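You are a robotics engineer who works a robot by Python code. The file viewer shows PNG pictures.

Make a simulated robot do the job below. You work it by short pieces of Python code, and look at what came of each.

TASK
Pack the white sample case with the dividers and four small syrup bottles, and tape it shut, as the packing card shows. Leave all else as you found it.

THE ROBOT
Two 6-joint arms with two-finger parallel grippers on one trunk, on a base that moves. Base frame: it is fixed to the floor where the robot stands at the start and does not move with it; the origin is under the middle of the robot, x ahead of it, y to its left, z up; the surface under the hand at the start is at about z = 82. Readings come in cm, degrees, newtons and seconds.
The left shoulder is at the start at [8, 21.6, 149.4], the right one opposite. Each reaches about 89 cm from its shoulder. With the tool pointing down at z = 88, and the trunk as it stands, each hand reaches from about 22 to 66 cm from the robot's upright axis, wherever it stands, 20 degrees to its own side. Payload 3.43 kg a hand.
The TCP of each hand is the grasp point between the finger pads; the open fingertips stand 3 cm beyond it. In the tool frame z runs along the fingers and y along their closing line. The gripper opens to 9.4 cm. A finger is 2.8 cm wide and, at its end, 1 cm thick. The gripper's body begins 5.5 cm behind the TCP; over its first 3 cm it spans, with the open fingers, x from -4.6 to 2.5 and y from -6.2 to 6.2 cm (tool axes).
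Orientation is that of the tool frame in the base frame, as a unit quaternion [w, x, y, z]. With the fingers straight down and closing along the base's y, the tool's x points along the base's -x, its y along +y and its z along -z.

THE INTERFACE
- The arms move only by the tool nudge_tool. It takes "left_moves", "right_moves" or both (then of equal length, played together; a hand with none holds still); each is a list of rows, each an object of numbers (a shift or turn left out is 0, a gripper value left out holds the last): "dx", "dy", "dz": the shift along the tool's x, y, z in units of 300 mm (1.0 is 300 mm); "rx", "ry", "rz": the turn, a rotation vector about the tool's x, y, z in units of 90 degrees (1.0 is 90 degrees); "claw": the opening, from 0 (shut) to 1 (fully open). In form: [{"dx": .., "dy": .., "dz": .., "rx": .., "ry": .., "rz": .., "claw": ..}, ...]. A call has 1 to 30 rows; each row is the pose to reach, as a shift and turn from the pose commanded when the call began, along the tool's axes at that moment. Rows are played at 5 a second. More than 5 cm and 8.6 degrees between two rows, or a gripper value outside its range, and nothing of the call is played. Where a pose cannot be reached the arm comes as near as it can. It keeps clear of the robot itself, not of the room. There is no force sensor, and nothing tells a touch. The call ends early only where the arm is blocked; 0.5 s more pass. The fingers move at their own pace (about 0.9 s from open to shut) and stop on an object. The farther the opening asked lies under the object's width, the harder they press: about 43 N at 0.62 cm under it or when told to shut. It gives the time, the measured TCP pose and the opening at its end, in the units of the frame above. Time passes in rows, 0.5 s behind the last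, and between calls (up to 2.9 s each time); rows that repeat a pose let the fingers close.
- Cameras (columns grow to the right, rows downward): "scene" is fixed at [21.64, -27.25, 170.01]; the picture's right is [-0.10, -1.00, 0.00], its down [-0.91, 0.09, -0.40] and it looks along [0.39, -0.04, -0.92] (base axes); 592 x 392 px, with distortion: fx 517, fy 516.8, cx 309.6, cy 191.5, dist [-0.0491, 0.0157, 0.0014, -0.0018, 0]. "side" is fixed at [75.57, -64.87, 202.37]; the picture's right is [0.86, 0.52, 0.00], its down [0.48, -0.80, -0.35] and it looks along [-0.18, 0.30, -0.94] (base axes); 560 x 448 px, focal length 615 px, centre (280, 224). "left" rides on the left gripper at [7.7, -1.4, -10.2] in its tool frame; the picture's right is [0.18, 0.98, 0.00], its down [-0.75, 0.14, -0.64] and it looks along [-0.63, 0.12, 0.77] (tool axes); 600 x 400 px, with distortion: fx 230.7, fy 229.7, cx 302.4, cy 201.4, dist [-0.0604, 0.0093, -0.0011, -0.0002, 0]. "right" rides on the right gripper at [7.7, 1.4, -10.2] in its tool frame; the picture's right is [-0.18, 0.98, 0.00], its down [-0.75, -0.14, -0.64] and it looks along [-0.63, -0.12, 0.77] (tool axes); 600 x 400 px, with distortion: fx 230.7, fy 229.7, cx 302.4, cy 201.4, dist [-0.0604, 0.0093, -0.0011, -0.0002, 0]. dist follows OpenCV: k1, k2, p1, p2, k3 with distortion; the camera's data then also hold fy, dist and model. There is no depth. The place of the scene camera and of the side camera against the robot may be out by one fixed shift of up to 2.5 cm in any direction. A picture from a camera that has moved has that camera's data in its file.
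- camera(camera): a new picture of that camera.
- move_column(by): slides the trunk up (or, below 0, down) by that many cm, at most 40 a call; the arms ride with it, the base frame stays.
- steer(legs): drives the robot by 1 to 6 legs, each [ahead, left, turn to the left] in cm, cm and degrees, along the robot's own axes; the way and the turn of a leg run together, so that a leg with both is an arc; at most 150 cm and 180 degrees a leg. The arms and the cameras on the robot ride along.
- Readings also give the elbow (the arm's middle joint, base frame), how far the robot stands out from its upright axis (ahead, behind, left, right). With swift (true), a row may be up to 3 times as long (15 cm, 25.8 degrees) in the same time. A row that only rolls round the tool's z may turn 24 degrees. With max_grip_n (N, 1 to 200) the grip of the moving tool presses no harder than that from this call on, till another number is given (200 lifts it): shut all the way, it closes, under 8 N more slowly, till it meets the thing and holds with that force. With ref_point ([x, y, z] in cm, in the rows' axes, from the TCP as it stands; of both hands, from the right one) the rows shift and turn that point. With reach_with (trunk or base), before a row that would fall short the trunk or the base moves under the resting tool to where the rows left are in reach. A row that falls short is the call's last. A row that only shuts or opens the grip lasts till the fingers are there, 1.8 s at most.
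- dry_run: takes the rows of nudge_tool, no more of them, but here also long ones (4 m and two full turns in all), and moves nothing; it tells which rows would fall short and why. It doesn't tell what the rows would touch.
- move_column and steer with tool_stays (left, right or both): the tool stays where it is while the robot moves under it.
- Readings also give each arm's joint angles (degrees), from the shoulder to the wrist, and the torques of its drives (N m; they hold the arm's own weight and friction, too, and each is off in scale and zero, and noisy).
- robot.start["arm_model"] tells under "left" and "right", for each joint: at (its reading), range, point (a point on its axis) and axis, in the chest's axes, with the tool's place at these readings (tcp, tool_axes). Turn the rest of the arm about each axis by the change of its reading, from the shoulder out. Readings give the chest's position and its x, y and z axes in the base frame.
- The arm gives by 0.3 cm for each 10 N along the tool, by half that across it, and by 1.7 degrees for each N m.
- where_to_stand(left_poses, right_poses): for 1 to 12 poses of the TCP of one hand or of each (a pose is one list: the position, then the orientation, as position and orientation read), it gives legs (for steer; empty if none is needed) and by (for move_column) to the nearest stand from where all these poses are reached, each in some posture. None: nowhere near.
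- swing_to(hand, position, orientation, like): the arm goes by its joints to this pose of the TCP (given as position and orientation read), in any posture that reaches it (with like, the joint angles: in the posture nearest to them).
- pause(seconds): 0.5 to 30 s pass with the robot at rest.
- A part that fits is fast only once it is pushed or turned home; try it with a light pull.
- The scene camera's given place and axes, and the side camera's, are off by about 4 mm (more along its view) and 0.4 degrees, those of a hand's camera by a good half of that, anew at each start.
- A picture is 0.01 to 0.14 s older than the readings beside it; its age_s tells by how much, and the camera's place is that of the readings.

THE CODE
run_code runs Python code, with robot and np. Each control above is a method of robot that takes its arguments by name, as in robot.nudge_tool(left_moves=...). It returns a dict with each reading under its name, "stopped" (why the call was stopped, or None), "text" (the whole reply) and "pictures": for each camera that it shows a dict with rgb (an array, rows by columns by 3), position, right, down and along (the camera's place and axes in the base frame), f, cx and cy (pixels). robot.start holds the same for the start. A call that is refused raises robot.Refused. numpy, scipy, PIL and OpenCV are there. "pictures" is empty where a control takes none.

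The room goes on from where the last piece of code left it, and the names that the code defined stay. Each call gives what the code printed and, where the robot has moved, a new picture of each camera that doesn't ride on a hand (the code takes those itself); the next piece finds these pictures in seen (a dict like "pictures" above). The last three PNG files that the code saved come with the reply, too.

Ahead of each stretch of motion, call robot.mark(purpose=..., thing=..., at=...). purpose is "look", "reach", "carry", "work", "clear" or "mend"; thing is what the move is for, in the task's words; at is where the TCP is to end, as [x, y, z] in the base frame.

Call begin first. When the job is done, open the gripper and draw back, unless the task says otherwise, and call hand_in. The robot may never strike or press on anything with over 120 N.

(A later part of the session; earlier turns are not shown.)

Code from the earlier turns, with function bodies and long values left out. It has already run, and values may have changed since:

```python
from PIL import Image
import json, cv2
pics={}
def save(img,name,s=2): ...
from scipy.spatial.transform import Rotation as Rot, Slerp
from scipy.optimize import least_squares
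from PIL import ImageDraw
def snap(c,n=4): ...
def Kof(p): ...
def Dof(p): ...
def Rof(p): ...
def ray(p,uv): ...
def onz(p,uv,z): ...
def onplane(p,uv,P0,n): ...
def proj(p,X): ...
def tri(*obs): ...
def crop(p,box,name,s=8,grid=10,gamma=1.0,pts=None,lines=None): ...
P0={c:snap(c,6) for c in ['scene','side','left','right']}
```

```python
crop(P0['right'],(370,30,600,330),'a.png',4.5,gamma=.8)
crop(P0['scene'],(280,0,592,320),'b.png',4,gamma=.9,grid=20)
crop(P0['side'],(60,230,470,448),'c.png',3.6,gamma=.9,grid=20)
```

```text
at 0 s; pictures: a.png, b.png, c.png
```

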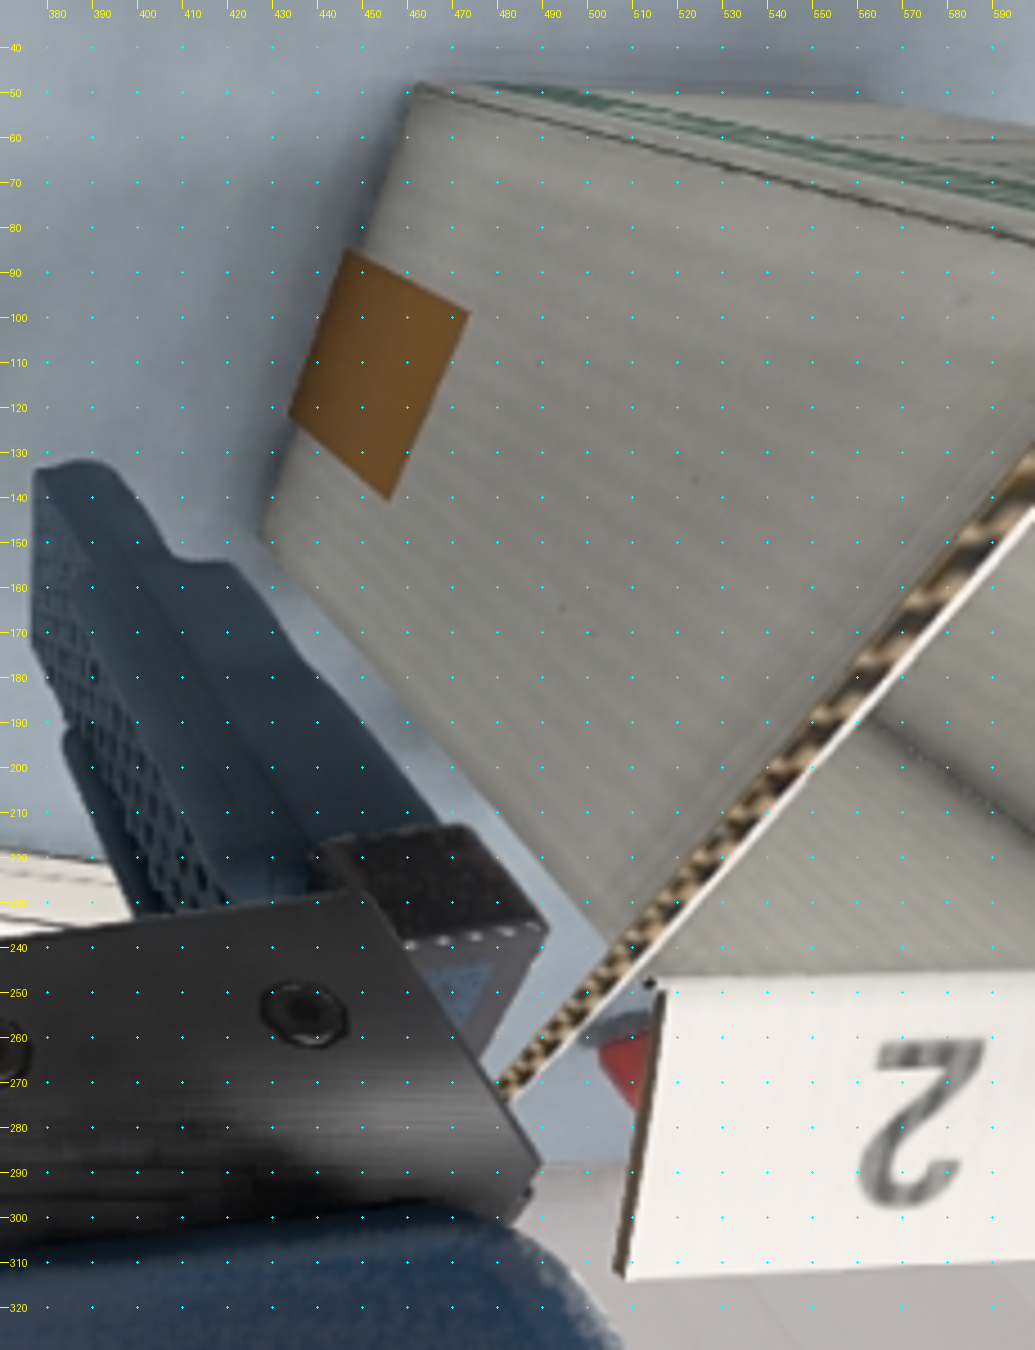

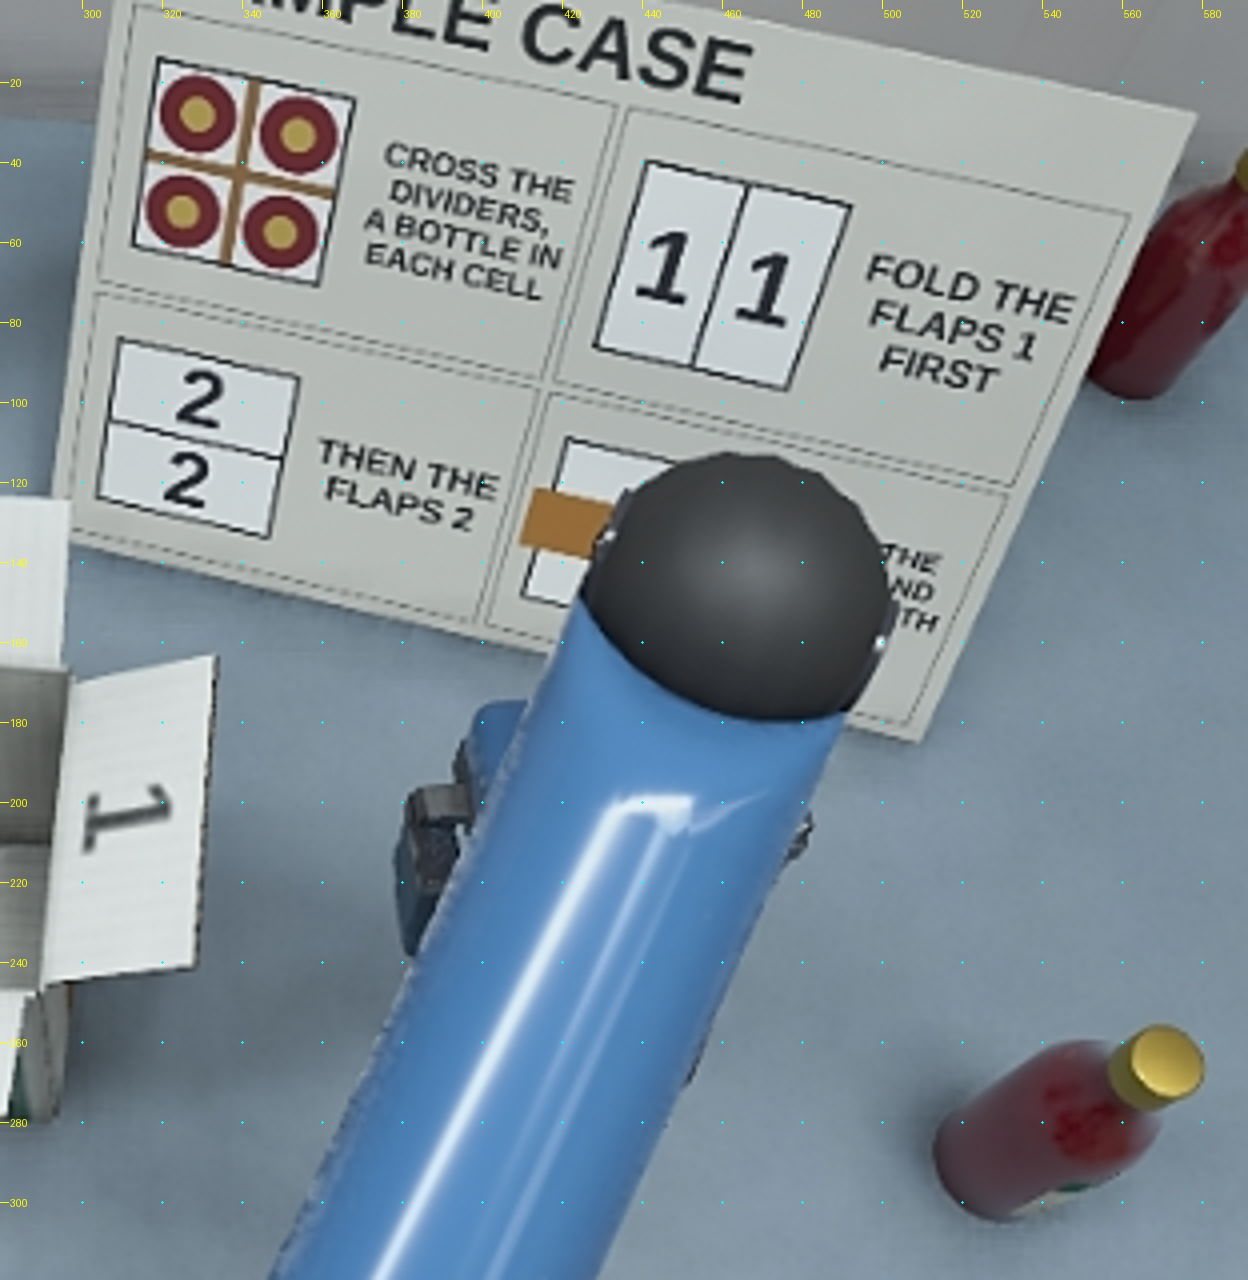

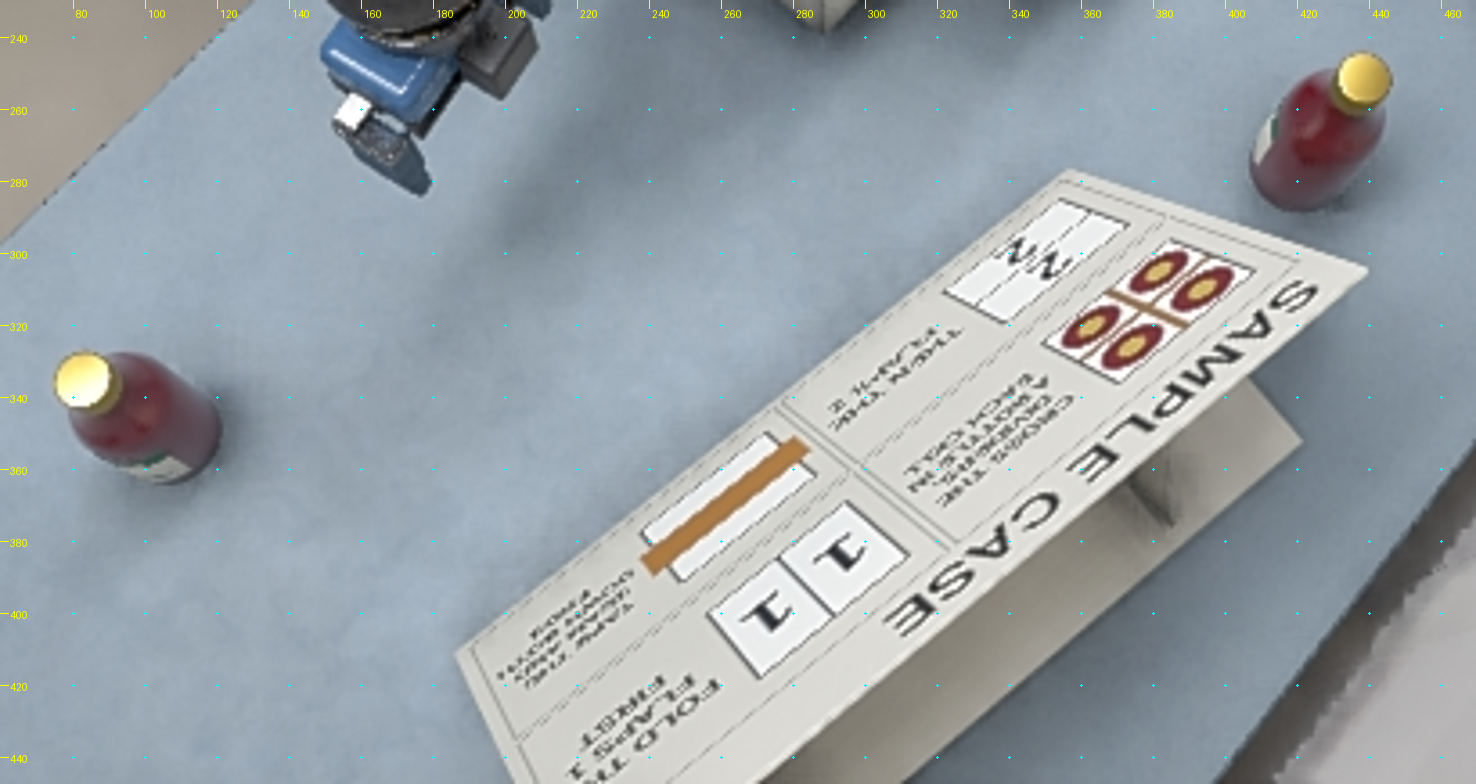

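```python
OBS={
'far2L':dict(scene=(218.5,119.4),side=(356.5,168.1)),
'far2R':dict(scene=(297.5,124.4),side=(313.9,214.4),left=(10.9,163.9),right=(508.6,313.9)),
'left1F':dict(scene=(173.8,151.8),side=(351.6,129.2)),
'left1N':dict(scene=(158.4,227.5),side=(302.9,93.2),left=(239.7,6.5)),
'right1F':dict(scene=(333.4,163.2),side=(267.2,217.8)),
'right1N':dict(scene=(328.1,240.6),side=(218.1,177.1)),
'near2L':dict(scene=(191.8,271.1),side=(260.1,94.2)),
'near2R':dict(scene=(281.2,278.2),side=(216.8,135.9)),
'tFL':dict(scene=(215.1,161.8),side=(331.6,157.9),left=(166.7,135.9)),
'tFR':dict(scene=(296.6,167.5),side=(288.4,203.9),left=(23.1,90.7)),
'tNL':dict(scene=(202.1,240.1),side=(282.6,119.6)),
'tNR':dict(scene=(289.5,247.2),side=(239.2,163.6)),
'obFR':dict(side=(288.2,239.2),right=(426.6,148.4)),
'obNR':dict(scene=(293.8,279.6),right=(462.4,47.7)),
'capA':dict(scene=(209.5,124.5),side=(371.1,179.1)),
'capB':dict(scene=(243.5,38.7),side=(438.4,250.9)),
'capC':dict(scene=(571.3,264.5),side=(82.3,335.1)),
'fdR':dict(scene=(114.8,201.5),side=(360.5,102.4),left=(338.1,119.5)),
'fdL':dict(scene=(42.6,196.2),side=(396.2,64.9),left=(421.8,152.4)),
'ndR':dict(scene=(104.2,245.9),left=(371.4,50.1)),
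'ndL':dict(scene=(29.3,240.1),left=(464.4,96.9)),
'rkNR':dict(scene=(136.2,281.2),left=(348.2,13.2)),
'rkNL':dict(scene=(50.9,273.9),left=(439.4,60.8)),
'rkFR':dict(scene=(149.5,217.1),left=(314.4,100.4),side=(357.1,141.9)),
'cardBR':dict(scene=(509.5,185),side=(185.9,411.4),right=(181.5,194.3)),
'cTL':dict(scene=(328.8,27.8),side=(393.7,309.8),left=(59.9,259.5)),
'cTR':dict(scene=(354,33.3),side=(373.9,325.9),left=(26.7,249.5)),
'cBL':dict(scene=(325.3,52.3),side=(381.2,304.8),left=(76.3,232.3)),
'cBR':dict(scene=(349.5,57.5),side=(362.6,320.3),left=(45.9,222.3)),
'oTL':dict(scene=(440.8,39.5),side=(312.3,383.7)),
'oTR':dict(scene=(492.8,51),side=(270.3,418.1)),
'oBL':dict(scene=(428,86),side=(295.1,368.7)),
'oBR':dict(scene=(476.8,97),side=(255.9,400.1)),
'hub':dict(side=(479.5,135.2),left=(348.3,226.3)),
}
cams=['scene','side','left','right']
def adj(p,dv):
    q=dict(p); q['position']=np.array(p['position'])+dv[:3]
    R0=Rof(p); U,_,Vt=np.linalg.svd(R0); R0=U@Vt
    R=Rot.from_rotvec(np.radians(dv[3:6])).as_matrix()@R0
    q['right'],q['down'],q['along']=R; return q
names=list(OBS)
X0=np.array([tri(*[(P0[c],uv) for c,uv in OBS[n].items()])[0] for n in names])
def res(v):
    sh=v[:3]; cv=v[3:27].reshape(4,6); X=v[27:].reshape(-1,3)
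    r=list(sh/1.5)
    C={}
    for i,c in enumerate(cams):
        d=cv[i].copy(); k=1 if i<2 else .6
        r+=list(d[:3]/(.35*k))+list(d[3:]/(.35*k))
        if i<2:d[:3]+=sh
        C[c]=adj(P0[c],d)
    for n,x in zip(names,X):
        for c,uv in OBS[n].items(): r+=list((proj(C[c],x)-uv)/.5)
    return np.array(r)
s=least_squares(res,np.r_[np.zeros(27),X0.ravel()],loss='soft_l1')
v=s.x; print(v[:3]); print(v[3:27].reshape(4,6)); print('rms',np.sqrt(np.mean(res(v)[27:]**2))*.5)
cov=np.linalg.inv(s.jac.T@s.jac); sd=np.sqrt(np.diag(cov))
PT={n:x for n,x in zip(names,v[27:].reshape(-1,3))}
for i,n in enumerate(names): print(n,PT[n],sd[27+3*i:30+3*i])
CAL={c:v[3:27].reshape(4,6)[i].copy() for i,c in enumerate(cams)}
for c in cams[:2]: CAL[c][:3]+=v[:3]
C0={c:adj(P0[c],CAL[c]) for c in cams}
```

```text
[ 0.82  0.48 -0.8 ]
[[ 0.08  0.13 -0.17  0.16 -0.12 -0.13]
 [-0.04 -0.1   0.12  0.16  0.24  0.04]
 [-0.   -0.04  0.04  0.06 -0.04 -0.07]
 [-0.01  0.03 -0.03 -0.   -0.06  0.08]]
rms 0.18388183185122622
far2L [ 63.08 -17.31 103.83] [0.22 0.19 0.25]
far2R [ 61.03 -28.77 104.  ] [0.19 0.18 0.18]
left1F [ 58.54 -10.75 103.49] [0.2  0.2  0.25]
left1N [ 47.17  -8.85 103.7 ] [0.17 0.18 0.22]
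right1F [ 54.47 -33.25 103.49] [0.19 0.19 0.24]
right1N [ 43.13 -31.21 103.64] [0.18 0.19 0.25]
near2L [ 40.67 -13.27 103.97] [0.18 0.2  0.27]
near2R [ 38.61 -24.65 104.02] [0.18 0.19 0.26]
tFL [ 57.91 -16.1  100.44] [0.19 0.18 0.21]
tFR [ 55.71 -28.05 100.4 ] [0.18 0.18 0.2 ]
tNL [ 45.92 -14.01 100.5 ] [0.18 0.2  0.28]
tNR [ 43.76 -25.96 100.39] [0.18 0.2  0.3 ]
obFR [ 55.91 -28.28  82.33] [0.21 0.21 0.35]
obNR [ 43.47 -26.1   82.63] [0.18 0.2  0.34]
capA [ 65.73 -15.11  98.24] [0.23 0.2  0.28]
capB [ 82.48 -21.21  97.96] [0.3  0.2  0.29]
capC [ 37.78 -65.68  98.35] [0.21 0.32 0.3 ]
fdR [55.56  0.49 94.63] [0.21 0.24 0.33]
fdL [57.56 12.03 94.66] [0.22 0.32 0.33]
ndR [48.32  1.68 94.94] [0.18 0.25 0.39]
ndL [50.32 13.13 95.  ] [0.2  0.36 0.4 ]
rkNR [45.59  0.46 83.16] [0.19 0.25 0.47]
rkNL [48.15 14.86 83.51] [0.22 0.4  0.56]
rkFR [57.3  -1.37 82.5 ] [0.22 0.25 0.4 ]
cardBR [ 57.06 -67.23  82.62] [0.23 0.33 0.34]
cTL [ 80.45 -35.68 101.42] [0.28 0.2  0.22]
cTR [ 78.94 -39.7  101.39] [0.28 0.21 0.22]
cBL [ 78.37 -34.96  97.7 ] [0.28 0.2  0.23]
cBR [ 76.94 -38.93  97.65] [0.27 0.21 0.23]
oTL [ 74.95 -53.1  103.13] [0.27 0.26 0.25]
oTR [ 71.99 -60.9  103.16] [0.26 0.29 0.26]
oBL [ 71.1  -51.69  95.99] [0.26 0.25 0.28]
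oBR [ 68.13 -59.47  96.07] [0.25 0.29 0.29]
hub [79.27 10.59 87.31] [0.33 0.33 0.37]
at 0 s; pictures: none, as the robot has not moved
```

```python
ZT=82.3
S,D,L,Rr=C0['scene'],C0['side'],C0['left'],C0['right']
print('near edge',[onz(S,uv,ZT) for uv in [(5,338),(300,364),(590,382)]],[onz(D,uv,ZT) for uv in [(0,355),(340,27)]])
print('far edge',[onz(S,uv,ZT) for uv in [(60,17),(300,30)]],[onz(D,uv,ZT) for uv in [(400,447),(559,238)]])
print('right edge',[onz(D,uv,ZT) for uv in [(2,388),(54,446)]],' left edge',[onz(D,uv,ZT) for uv in [(445,0),(559,73)]])
for z in (20,30): print('base',z,[onz(D,uv,z) for uv in [(180,79),(235,82),(257,95),(99,130),(110,180),(138,215),(228,117),(160,120)]])
print('bottle D base',onz(S,(563,88),ZT), 'C base',onz(S,(530,287),ZT),'B base',onz(S,(253,89),ZT))
print('card',onz(D,(356,276.5),ZT),onz(D,(421,352),ZT))
for n,uv,z in [('hub',(479.5,135.2),87.6),('roller',(511.9,98),87.6),('h0',(488,165.5),86.5),('h1',(482.5,222),86.5),('plate',(463.5,177),82.6)]:
    print(n,onz(D,uv,z))
crop(P0['left'],(250,180,390,260),'a.png',9,gamma=.8)
crop(P0['scene'],(70,45,190,125),'b.png',10,gamma=.8)
crop(P0['side'],(470,85,530,135),'c.png',20,gamma=.7)
```

```text
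near edge [array([38.31, 22.16, 82.3 ]), array([ 29.72, -25.9 ,  82.3 ]), array([ 22.02, -71.96,  82.3 ])] [array([ 20.56, -77.11,  82.3 ]), array([39.21, 23.4 , 82.3 ])]
far edge [array([105.9 ,  19.39,  82.3 ]), array([ 96.81, -32.05,  82.3 ])] [array([ 93.95, -52.18,  82.3 ]), array([103.35,   0.6 ,  82.3 ])]
right edge [array([ 24.92, -81.68,  82.3 ]), array([ 39.79, -84.72,  82.3 ])]  left edge [array([56.95, 43.23, 82.3 ]), array([88.18, 37.96, 82.3 ])]
base 20 [array([-16.99,  21.65,  20.  ]), array([-0.  , 30.44, 20.  ]), array([ 9.27, 29.94, 20.  ]), array([-28.92,  -8.89,  20.  ]), array([-14.71, -21.8 ,  20.  ]), array([  0.24, -27.04,  20.  ]), array([ 5.43, 17.58, 20.  ]), array([-13.59,   4.79,  20.  ])]
base 30 [array([-11.85,  16.91,  30.  ]), array([ 4.2 , 25.22, 30.  ]), array([12.96, 24.74, 30.  ]), array([-23.13, -11.95,  30.  ]), array([ -9.7 , -24.15,  30.  ]), array([  4.43, -29.1 ,  30.  ]), array([ 9.33, 13.06, 30.  ]), array([-8.64,  0.98, 30.  ])]
bottle D base [ 77.27 -83.94  82.3 ] C base [ 38.14 -66.17  82.3 ] B base [ 82.83 -21.32  82.3 ]
card [ 71.64 -28.07  82.3 ] [ 89.53 -34.81  82.3 ]
hub [79.27 10.51 87.6 ]
roller [81.43 22.32 87.6 ]
h0 [83.78  5.66 86.5 ]
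h1 [88.04 -6.39 86.5 ]
plate [80.7   2.86 82.6 ]
at 0 s; pictures: a.png, b.png, c.png
```

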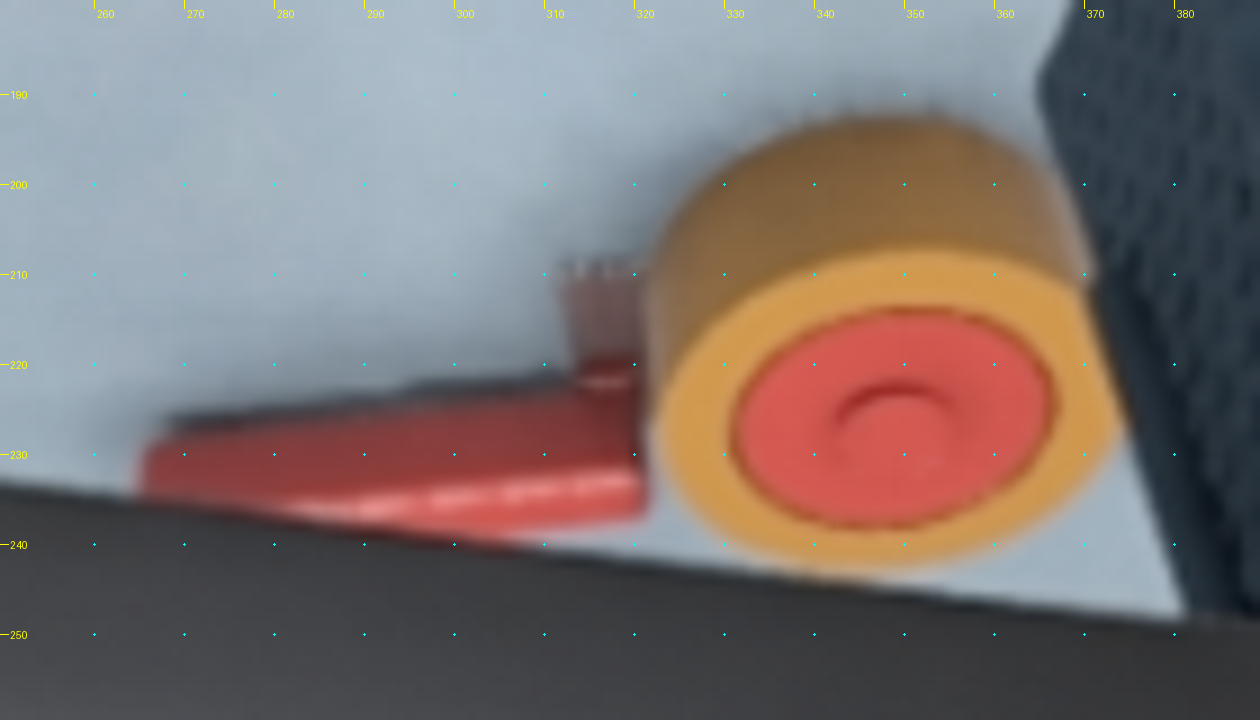

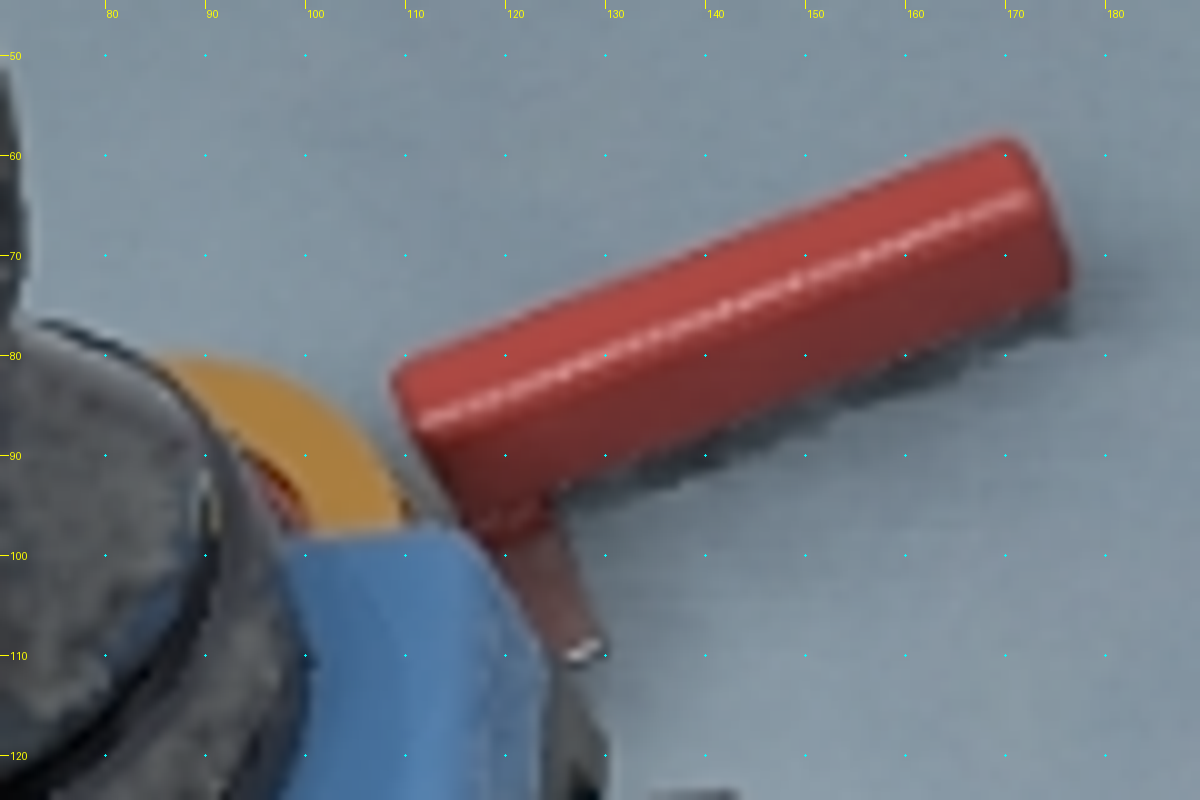

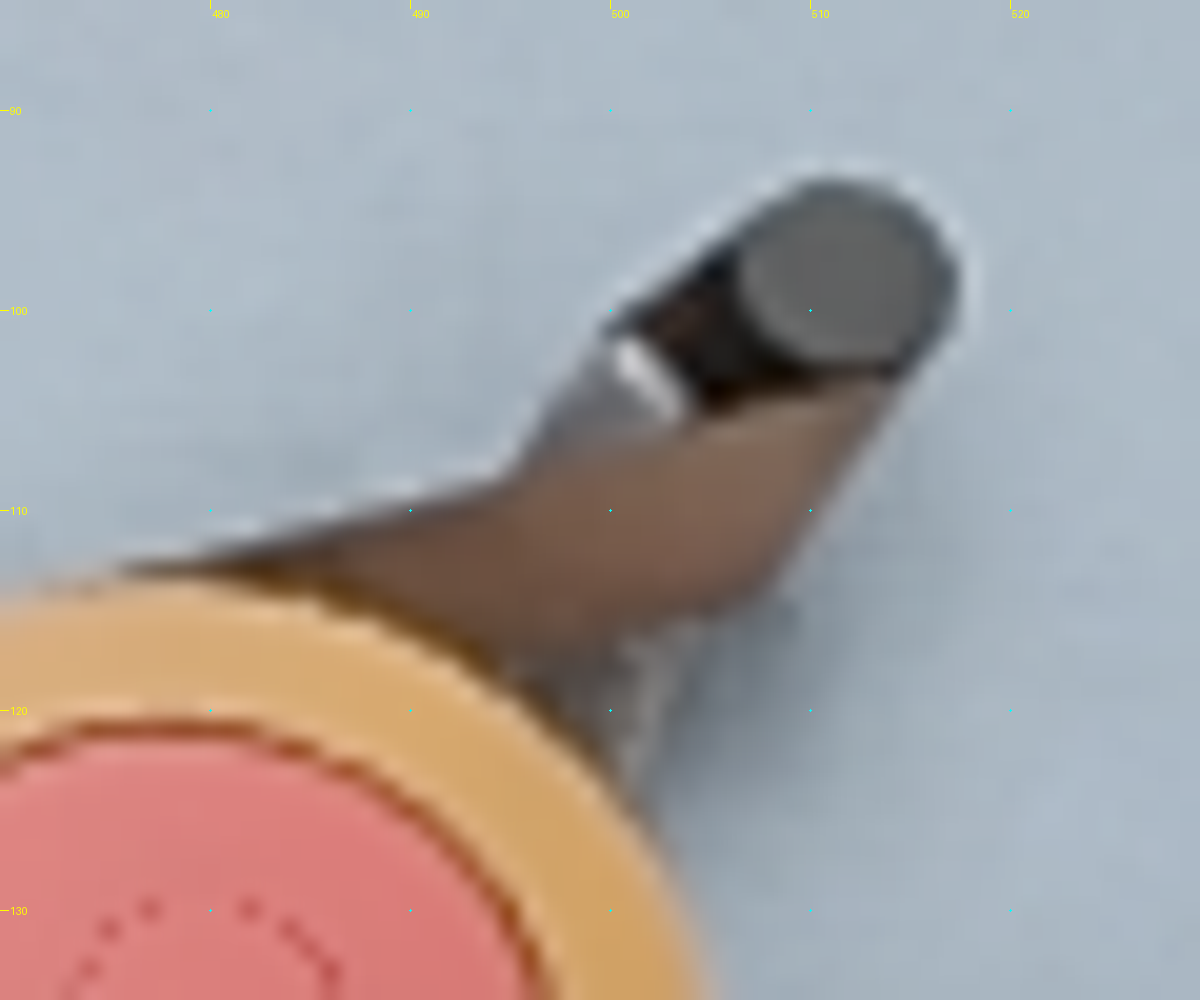

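```python
AM=robot.start['arm_model']
def q2R(q): return Rot.from_quat([q[1],q[2],q[3],q[0]]).as_matrix()
def R2q(R):
    x,y,z,w=Rot.from_matrix(R).as_quat(); return [float(w),float(x),float(y),float(z)]
def Rz(a): return Rot.from_euler('z',a,degrees=True).as_matrix()
def Rax(ax,a): ax=np.array(ax,float); return Rot.from_rotvec(ax/np.linalg.norm(ax)*np.radians(a)).as_matrix()
RD=np.diag([-1.,1,-1])
def down(yaw): return Rz(yaw)@RD
def pose(p,R): return [float(x) for x in p]+R2q(R)
def fk(hand,q,chestp=np.zeros(3),chestR=np.eye(3),full=False):
    m=AM[hand]; R=np.eye(3); t=np.zeros(3); pts=[]
    for i in range(7):
        a=np.array(m['axis'][i]); p=np.array(m['point'][i]); pts.append(R@p+t)
        if np.linalg.norm(a)<.5: continue
        Ri=Rax(a,q[i]-m['at'][i]); t=R@(p-Ri@p)+t; R=R@Ri
    P=R@np.array(m['tcp'])+t; Rt=R@np.array(m['tool_axes']).T
    if full: return [chestR@x+chestp for x in pts+[P]]
    return chestR@P+chestp,chestR@Rt
st=robot.start
for h in ('left','right'):
    print(fk(h,st[h+'_joint angles'],np.array(st['chest position'])))
def show(r):
    print(r['text'])
for nm,h,p in [('D','right',(77.3,-83.9,99)),('B','left',(82.5,-21.2,99)),('B','right',(82.5,-21.2,99)),('gun','left',(85,2,86))]:
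    r=robot.where_to_stand(**{h+'_poses':[pose(p,down(-10))]}); print(nm,h,{k:v for k,v in r.items() if k in('legs','by','text')})
crop(P0['scene'],(0,320,592,392),'a.png',2.5,gamma=.5,grid=0)
crop(P0['side'],(0,0,280,448),'b.png',3,gamma=.7,grid=20)
```

```text
(array([ 54.7 ,  -3.64, 110.34]), array([[-1.,  0.,  0.],
       [-0.,  1., -0.],
       [-0., -0., -1.]]))
(array([ 45.54, -44.68, 102.29]), array([[-1., -0.,  0.],
       [ 0.,  1., -0.],
       [-0., -0., -1.]]))
D right {'text': 'legs: [[15.0, -30.0, 0.0]]\nby: -20.0', 'legs': [[15.0, -30.0, 0.0]], 'by': -20.0}
B left {'text': 'legs: [[15.0, -22.5, 0.0], [0.0, 0.0, -30.0]]\nby: -10.0', 'legs': [[15.0, -22.5, 0.0], [0.0, 0.0, -30.0]], 'by': -10.0}
B right {'text': 'legs: [[22.5, 7.5, 0.0]]\nby: -10.0', 'legs': [[22.5, 7.5, 0.0]], 'by': -10.0}
gun left {'text': 'legs: [[22.5, 0.0, 0.0], [0.0, 0.0, -15.0]]\nby: -20.0', 'legs': [[22.5, 0.0, 0.0], [0.0, 0.0, -15.0]], 'by': -20.0}
at 0 s; pictures: scene, side, a.png, b.png
```

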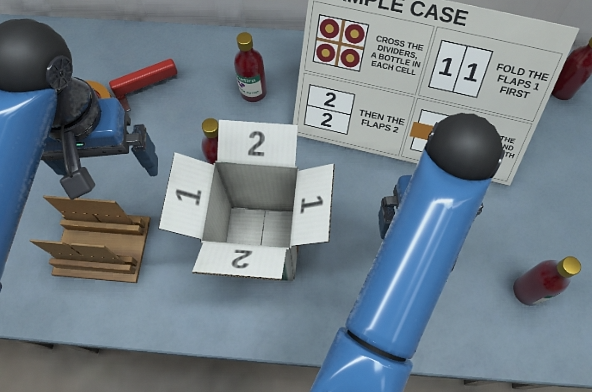

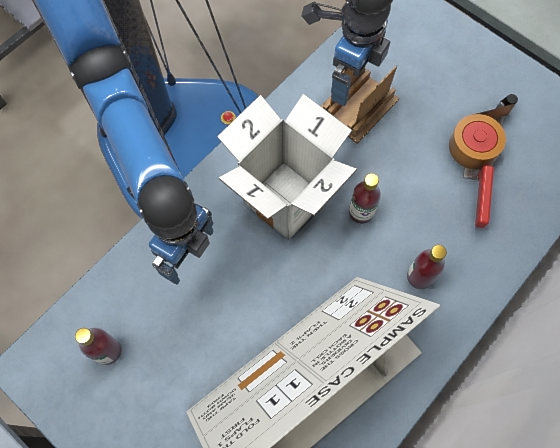

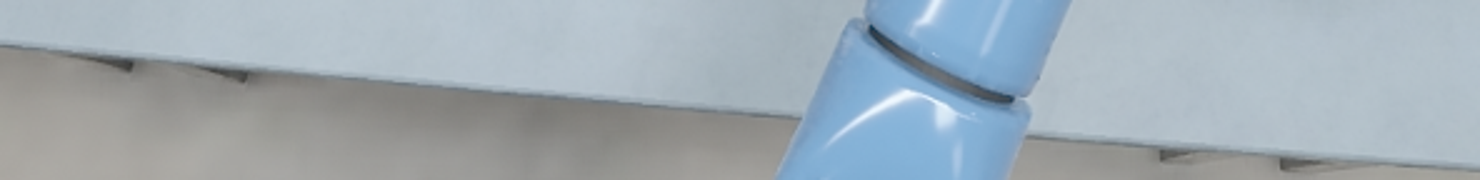

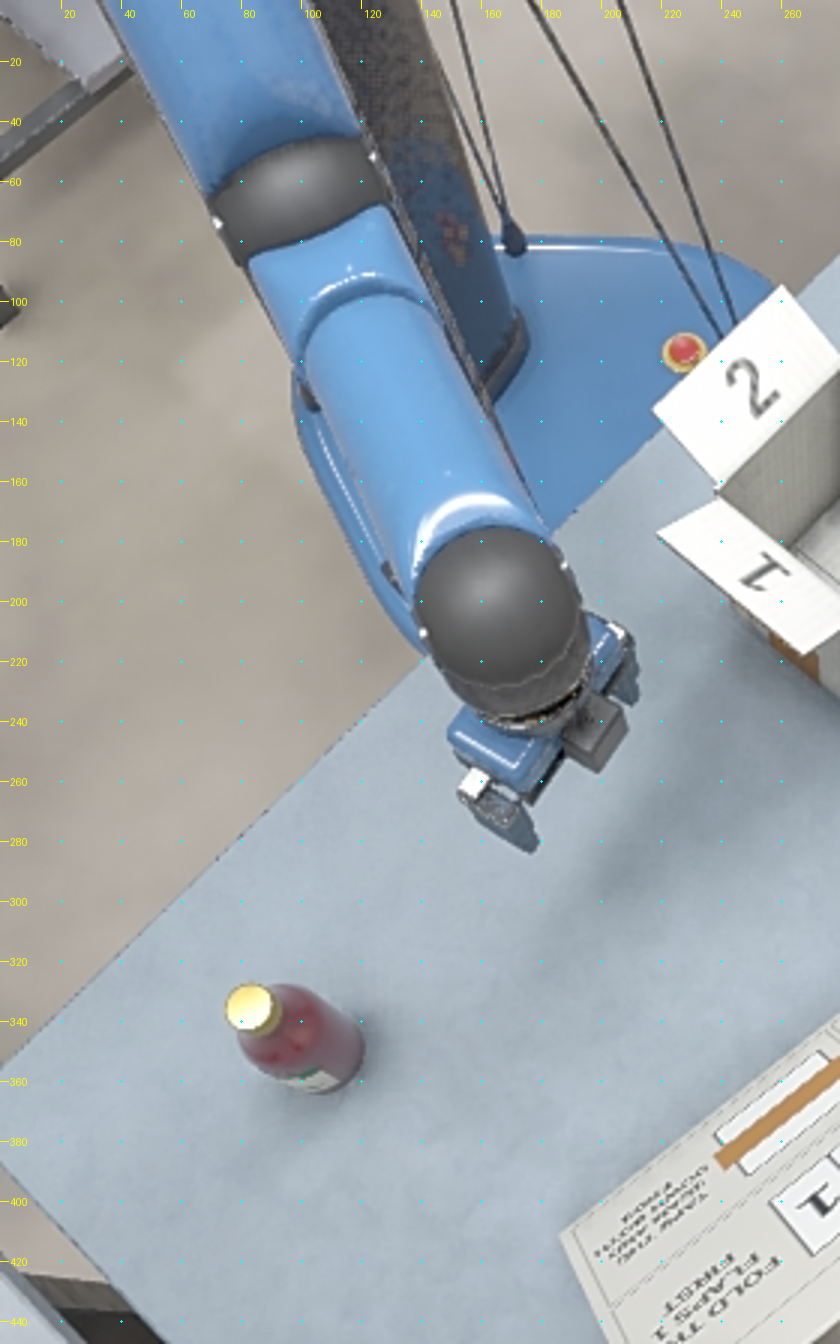

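```python
YAW=-10.1
U=np.array([np.cos(np.radians(YAW)),np.sin(np.radians(YAW)),0]); V=np.array([-U[1],U[0],0]); Z=np.array([0,0,1.])
RT=np.array([U,V,Z]).T
def T(p): return np.array(p,float)@RT      # base -> table frame
def B(p): return np.array(p,float)@RT.T    # table -> base
def toolcam(p,st,h):
    P=np.array(st[h+'_position']);R=q2R(st[h+'_orientation']); q=dict(p)
    q['position']=R.T@(np.array(p['position'])-P)
    for k in('right','down','along'): q[k]=R.T@np.array(p[k])
    return q
rc=toolcam(P0['right'],st,'right'); print(rc['position'],rc['along'])
for uv in [(377,133.5),(389,131.5),(396,135),(408,153),(421,155),(467,212),(420,228),(441,216),(474,213),(491,236)]:
    print(uv,onplane(rc,uv,(1.4,0,0),(1,0,0)),onplane(rc,uv,(1.0,0,0),(1,0,0)))
for uv in [(377,133.5),(376.5,172),(385,191),(383,195),(399,233),(420,228)]:
    print('pad',uv,onplane(rc,uv,(0,4.7,0),(0,1,0)))
print('legs',[T(onz(S,uv,0)) for uv in [(52,347),(98,352),(465,384),(513,386)]])
print('behind',[T(onz(D,uv,z)) for uv in [(44,25),(0,58),(5,103)] for z in (0,40,75)])
# card plane
cp=np.array([PT[k] for k in ['cTL','cTR','cBL','cBR','oTL','oTR','oBL','oBR','cardBR']]); cc=cp.mean(0); n=np.linalg.svd(cp-cc)[2][2]
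CARD=[onplane(D,(356,276.5),cc,n),onplane(D,(439.5,304.5),cc,n),onplane(S,(578.7,27.8),cc,n),PT['cardBR']]
print('card',[T(c) for c in CARD], T(onz(D,(421,352),ZT)))
crop(P0['scene'],(215,20,285,115),'a.png',10,gamma=.7)
crop(P0['scene'],(530,20,592,115),'b.png',10,gamma=.7)
crop(P0['right'],(0,20,160,140),'c.png',7,gamma=.7)
```

```text
[  7.71   1.49 -10.07] [-0.63 -0.12  0.77]
(377, 133.5) [1.4  4.77 2.91] [1.   4.98 3.73]
(389, 131.5) [1.4  5.48 2.91] [1.   5.73 3.74]
(396, 135) [1.4  5.71 2.33] [1.   5.97 3.11]
(408, 153) [1.4  5.64 0.2 ] [1.   5.9  0.85]
(421, 155) [ 1.4   6.14 -0.17] [1.   6.43 0.46]
(467, 212) [ 1.4   6.16 -4.29] [ 1.    6.45 -3.92]
(420, 228) [ 1.4   4.36 -4.72] [ 1.    4.54 -4.38]
(441, 216) [ 1.4   5.25 -4.3 ] [ 1.    5.49 -3.94]
(474, 213) [ 1.4   6.35 -4.38] [ 1.    6.66 -4.02]
(491, 236) [ 1.4   6.31 -5.44] [ 1.    6.61 -5.14]
pad (377, 133.5) [1.54 4.7  2.62]
pad (376.5, 172) [-1.15  4.7   2.62]
pad (385, 191) [-1.16  4.7   0.59]
pad (383, 195) [-1.76  4.7   0.95]
pad (399, 233) [-1.78  4.7  -2.17]
pad (420, 228) [ 0.65  4.7  -4.09]
legs [array([39.02, 60.71,  0.  ]), array([38.79, 45.61,  0.  ]), array([ 38.18, -69.9 ,   0.  ]), array([ 38.59, -84.89,   0.  ])]
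behind [array([-91.  ,   8.19,   0.  ]), array([-55.8 ,  -3.37,  40.  ]), array([-25.  , -13.49,  75.  ]), array([-92.04, -13.51,   0.  ]), array([-56.64, -20.76,  40.  ]), array([-25.66, -27.11,  75.  ]), array([-74.8 , -25.36,   0.  ]), array([-42.81, -30.27,  40.  ]), array([-14.83, -34.56,  75.  ])]
card [array([ 75.46, -15.1 ,  82.39]), array([ 90.33, -17.88, 108.78]), array([ 82.63, -58.71, 108.62]), array([ 67.96, -56.19,  82.62])] [ 94.25 -18.57  82.3 ]
at 0 s; pictures: a.png, b.png, c.png
```

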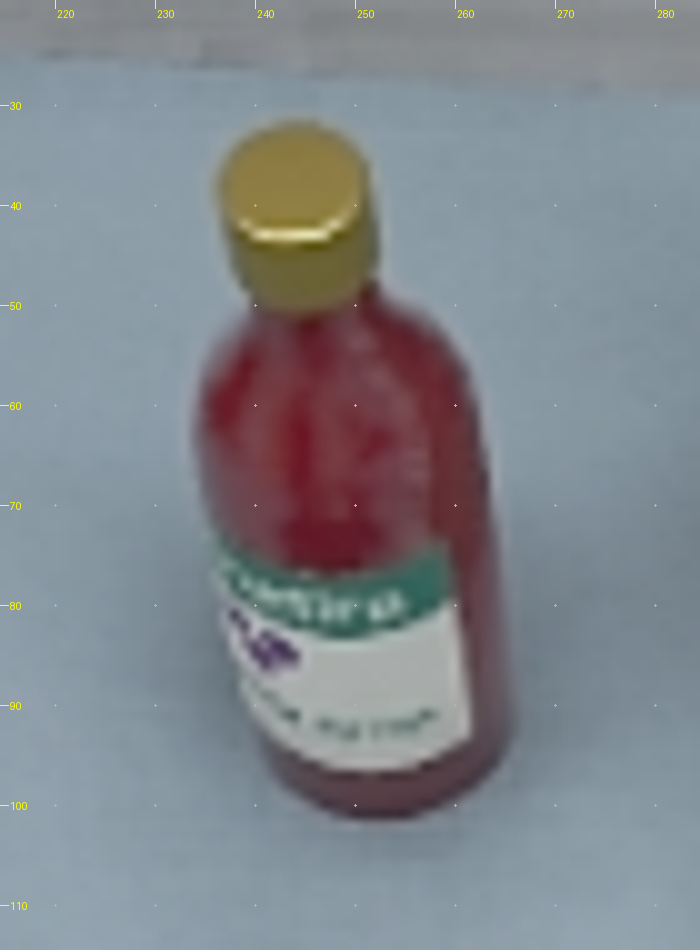

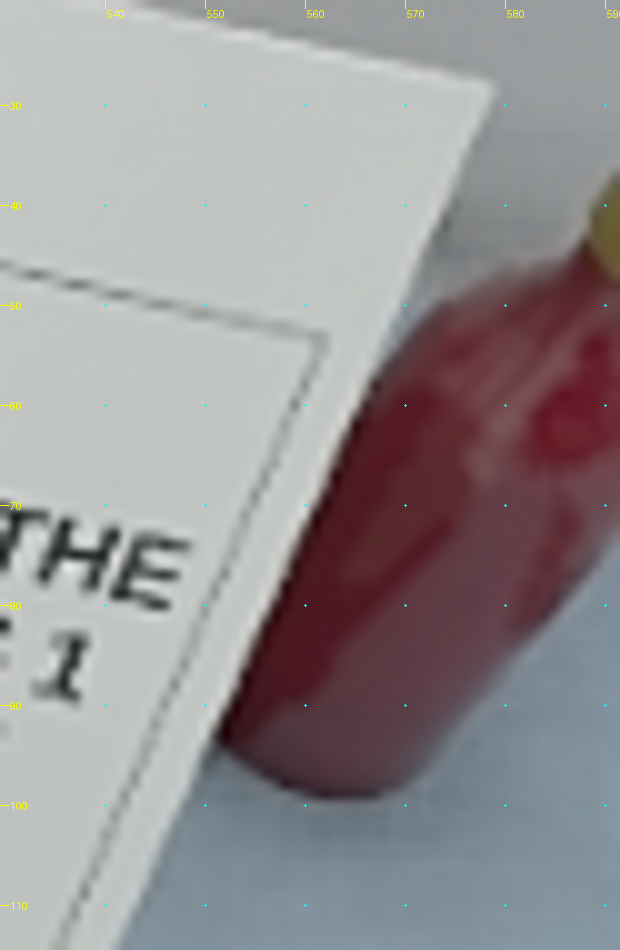

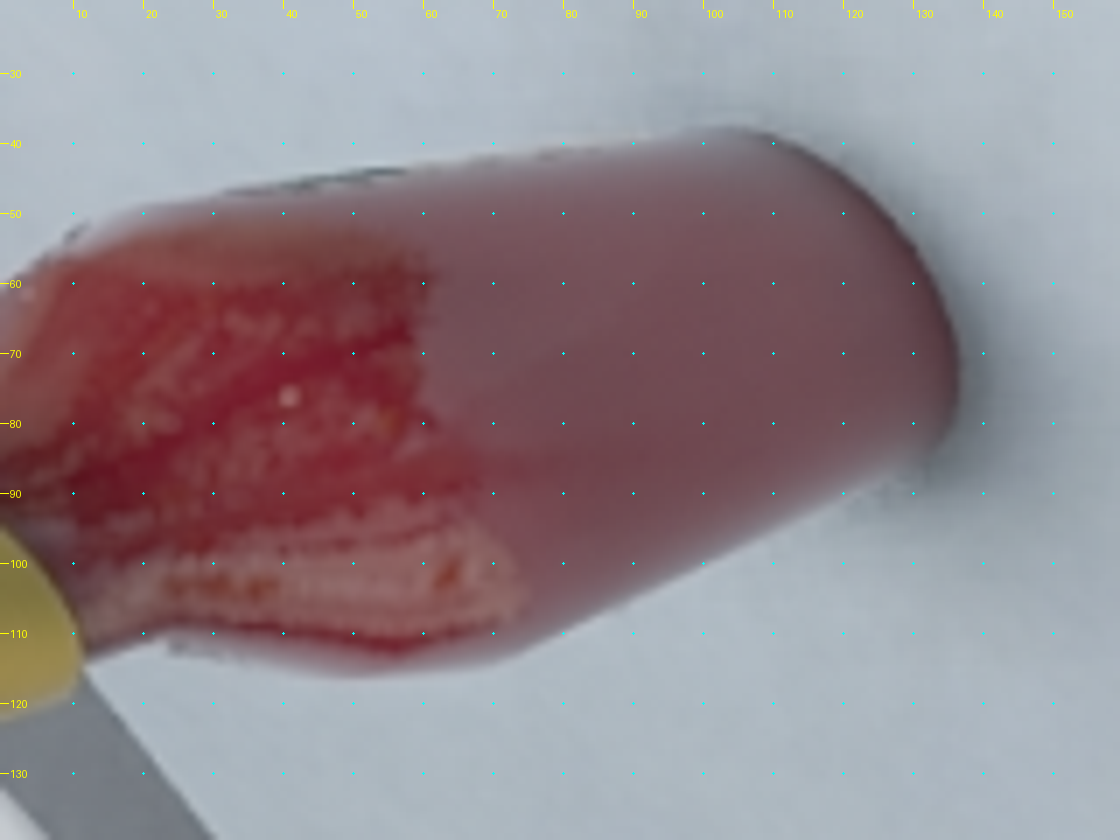

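```python
def circ(c,r,z,n=24): 
    a=np.linspace(0,2*np.pi,n+1); return np.c_[c[0]+r*np.cos(a),c[1]+r*np.sin(a),np.full(n+1,z)]
def bott(c,z0=ZT,R=2.65,H=15.8): return [circ(c,R,z0+.2),circ(c,R,z0+10),circ(c,1.35,z0+H),circ(c,1.35,z0+H-1.9)]
BOT={'A':PT['capA'][:2],'B':PT['capB'][:2],'C':PT['capC'][:2],'D':np.array([77.0,-83.9])}
ls=sum([bott(c) for c in BOT.values()],[])
def montage(files,name,cols=3):
    ims=[Image.open(f) for f in files]; w=max(i.width for i in ims);h=max(i.height for i in ims)
    rows=(len(ims)+cols-1)//cols; M=Image.new('RGB',(w*cols,h*rows))
    for k,i in enumerate(ims): M.paste(i,((k%cols)*w,(k//cols)*h))
    M.save(name)
import os; os.makedirs('/tmp/t',exist_ok=True)
fs=[]
for k,(p,b) in enumerate([(S,(215,20,285,110)),(S,(530,20,600,110)),(S,(510,235,590,315)),(D,(335,160,400,235)),(D,(390,230,460,300)),(D,(60,310,135,380))]):
    f=f'/tmp/t/{k}.jpg'; crop(p,b,f,6,gamma=.7,grid=0,lines=ls); fs.append(f)
montage(fs,'a.png')
crop(Rr,(0,20,160,140),'c.png',6,gamma=.7,lines=bott(BOT['C']))
```

```text
at 0 s; pictures: a.png, c.png
```

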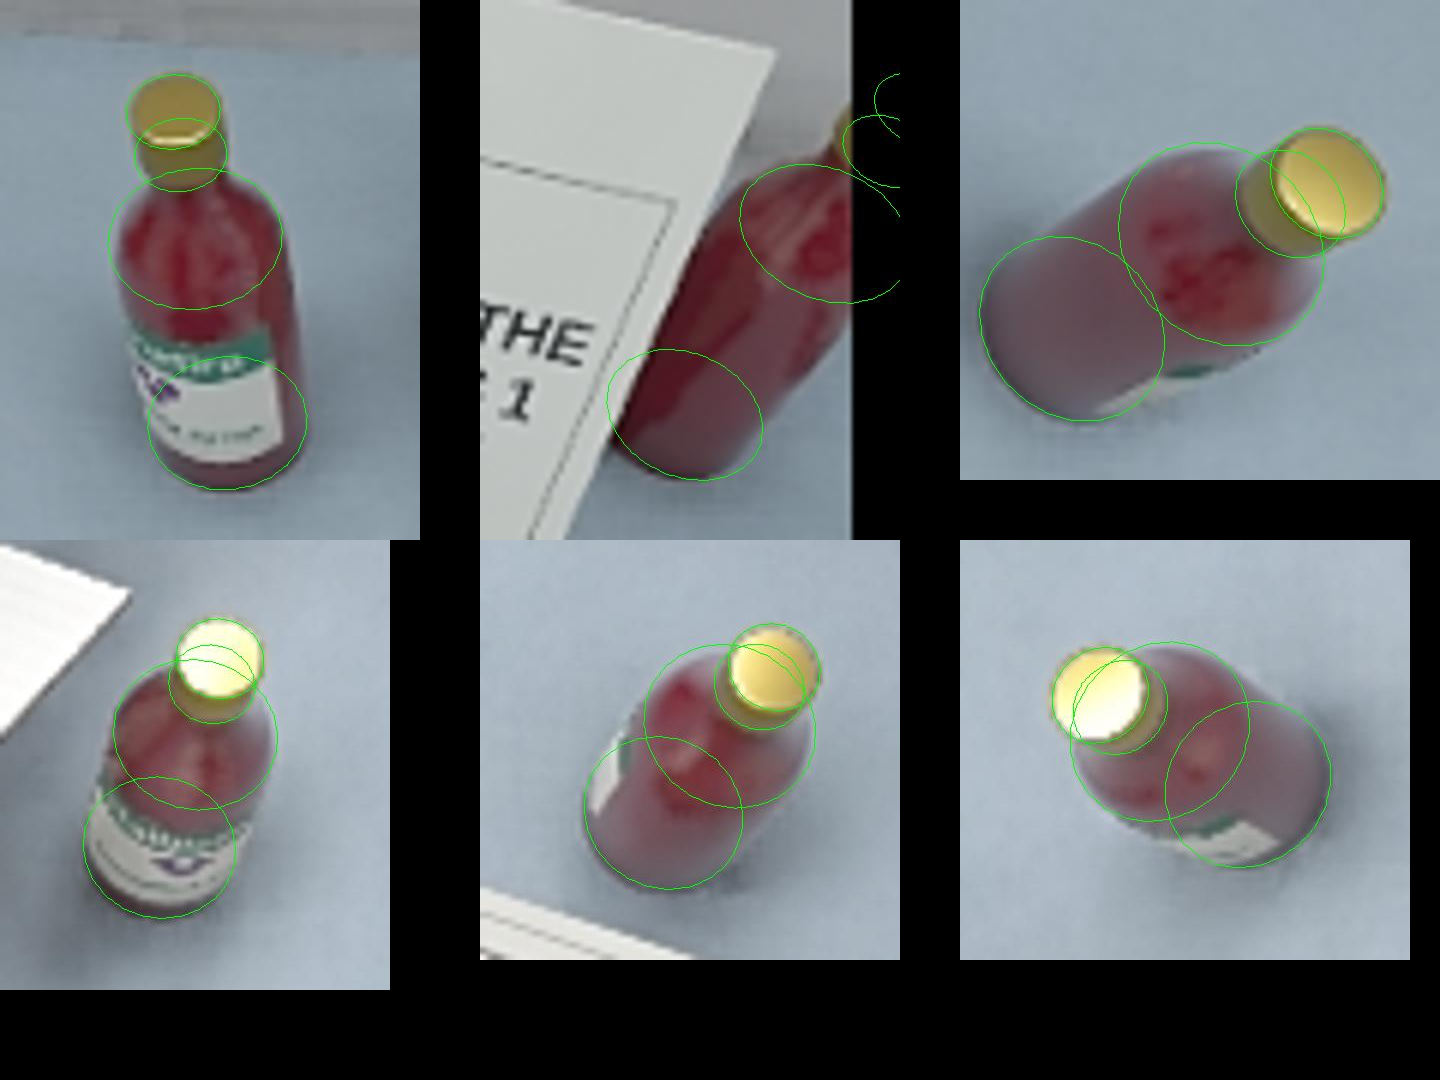

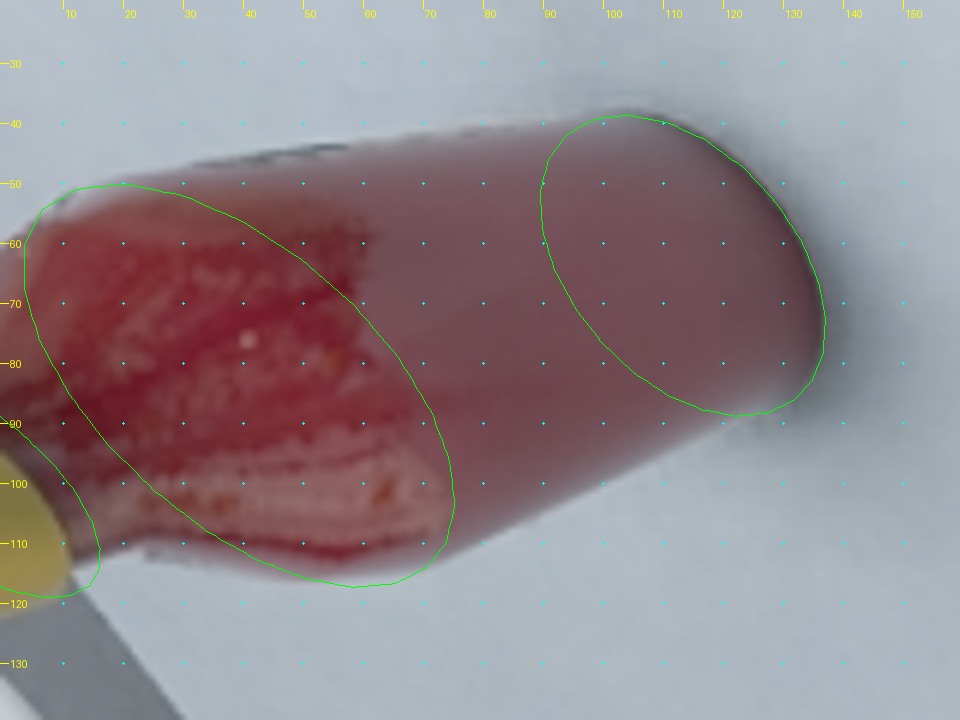

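```python
for k in ['fdR','fdL','ndR','ndL']:
    print(k,T(PT[k]),[T(onz(C0[c],uv,94.7)) for c,uv in OBS[k].items()])
# slot features on the vertical plane of each divider
for nm,u0,obs in [('far',54.55,[('scene',(92.5,213.7)),('left',(372,116)),('scene',(125,216.6)),('left',(334,100.5)),('scene',(100,221.3)),('left',(366,108))]),('near',47.3,[('scene',(80.5,254.6)),('scene',(61.5,242.5)),('scene',(70.5,243.3)),('left',(416,71.5)),('left',(426,78))])]:
    for c,uv in obs: print(nm,c,uv,T(onplane(C0[c],uv,B((u0,0,0)),U)))
print('slot end far',T(tri((S,(92.5,213.7)),(L,(372,116)))[0]))
print('rail', T(tri((S,(138,224.7)),(L,(324.3,88)))[0]), T(tri((S,(129.5,269.7)),(L,(350.7,27.7)))[0]), T(tri((S,(130.3,264.5)),(L,(347.5,34.5)))[0]), T(tri((S,(131.3,261.5)),(L,(345.7,39.5)))[0]), T(tri((S,(131.7,256.3)),(L,(342.3,46.5)))[0]))
print([T(PT[k]) for k in ['tFL','tFR','tNL','tNR','far2L','far2R','left1F','left1N','right1F','right1N','near2L','near2R']])
```

```text
fdR [54.61 10.23 94.63] [array([54.57, 10.25, 94.7 ]), array([54.62, 10.09, 94.7 ]), array([54.6, 10.2, 94.7])]
fdL [54.56 21.94 94.66] [array([54.57, 21.92, 94.7 ]), array([54.59, 21.87, 94.7 ]), array([54.53, 21.93, 94.7 ])]
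ndR [47.28 10.13 94.94] [array([47.34, 10.24, 94.7 ]), array([47.28, 10.19, 94.7 ])]
ndL [47.23 21.75 95.  ] [array([47.32, 21.94, 94.7 ]), array([47.23, 21.97, 94.7 ])]
far scene (92.5, 213.7) [54.55 16.41 88.12]
far left (372, 116) [54.55 16.73 87.04]
far scene (125, 216.6) [54.55 10.89 87.89]
far left (334, 100.5) [54.55 10.58 87.14]
far scene (100, 221.3) [54.55 16.55 84.34]
far left (366, 108) [54.55 16.59 83.59]
near scene (80.5, 254.6) [47.3  16.5  88.46]
near scene (61.5, 242.5) [47.3  16.79 94.86]
near scene (70.5, 243.3) [47.3  15.41 94.81]
near left (416, 71.5) [47.3  35.69 52.36]
near left (426, 78) [47.3  14.68 98.59]
slot end far [53.88 15.48 90.07]
rail [53.5   8.63 87.27] [46.15  9.08 85.53] [46.93  8.97 85.95] [47.51  9.04 85.67] [48.31  8.94 86.14]
[array([ 59.84,  -5.69, 100.44]), array([ 59.76, -17.84, 100.4 ]), array([ 47.67,  -5.74, 100.5 ]), array([ 47.64, -17.89, 100.39]), array([ 65.13,  -5.98, 103.83]), array([ 65.13, -17.62, 104.  ]), array([ 59.52,  -0.31, 103.49]), array([ 47.99,  -0.44, 103.7 ]), array([ 59.46, -23.18, 103.49]), array([ 47.93, -23.16, 103.64]), array([ 42.36,  -5.93, 103.97]), array([ 42.33, -17.5 , 104.02])]
at 0 s; pictures: none, as the robot has not moved
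```

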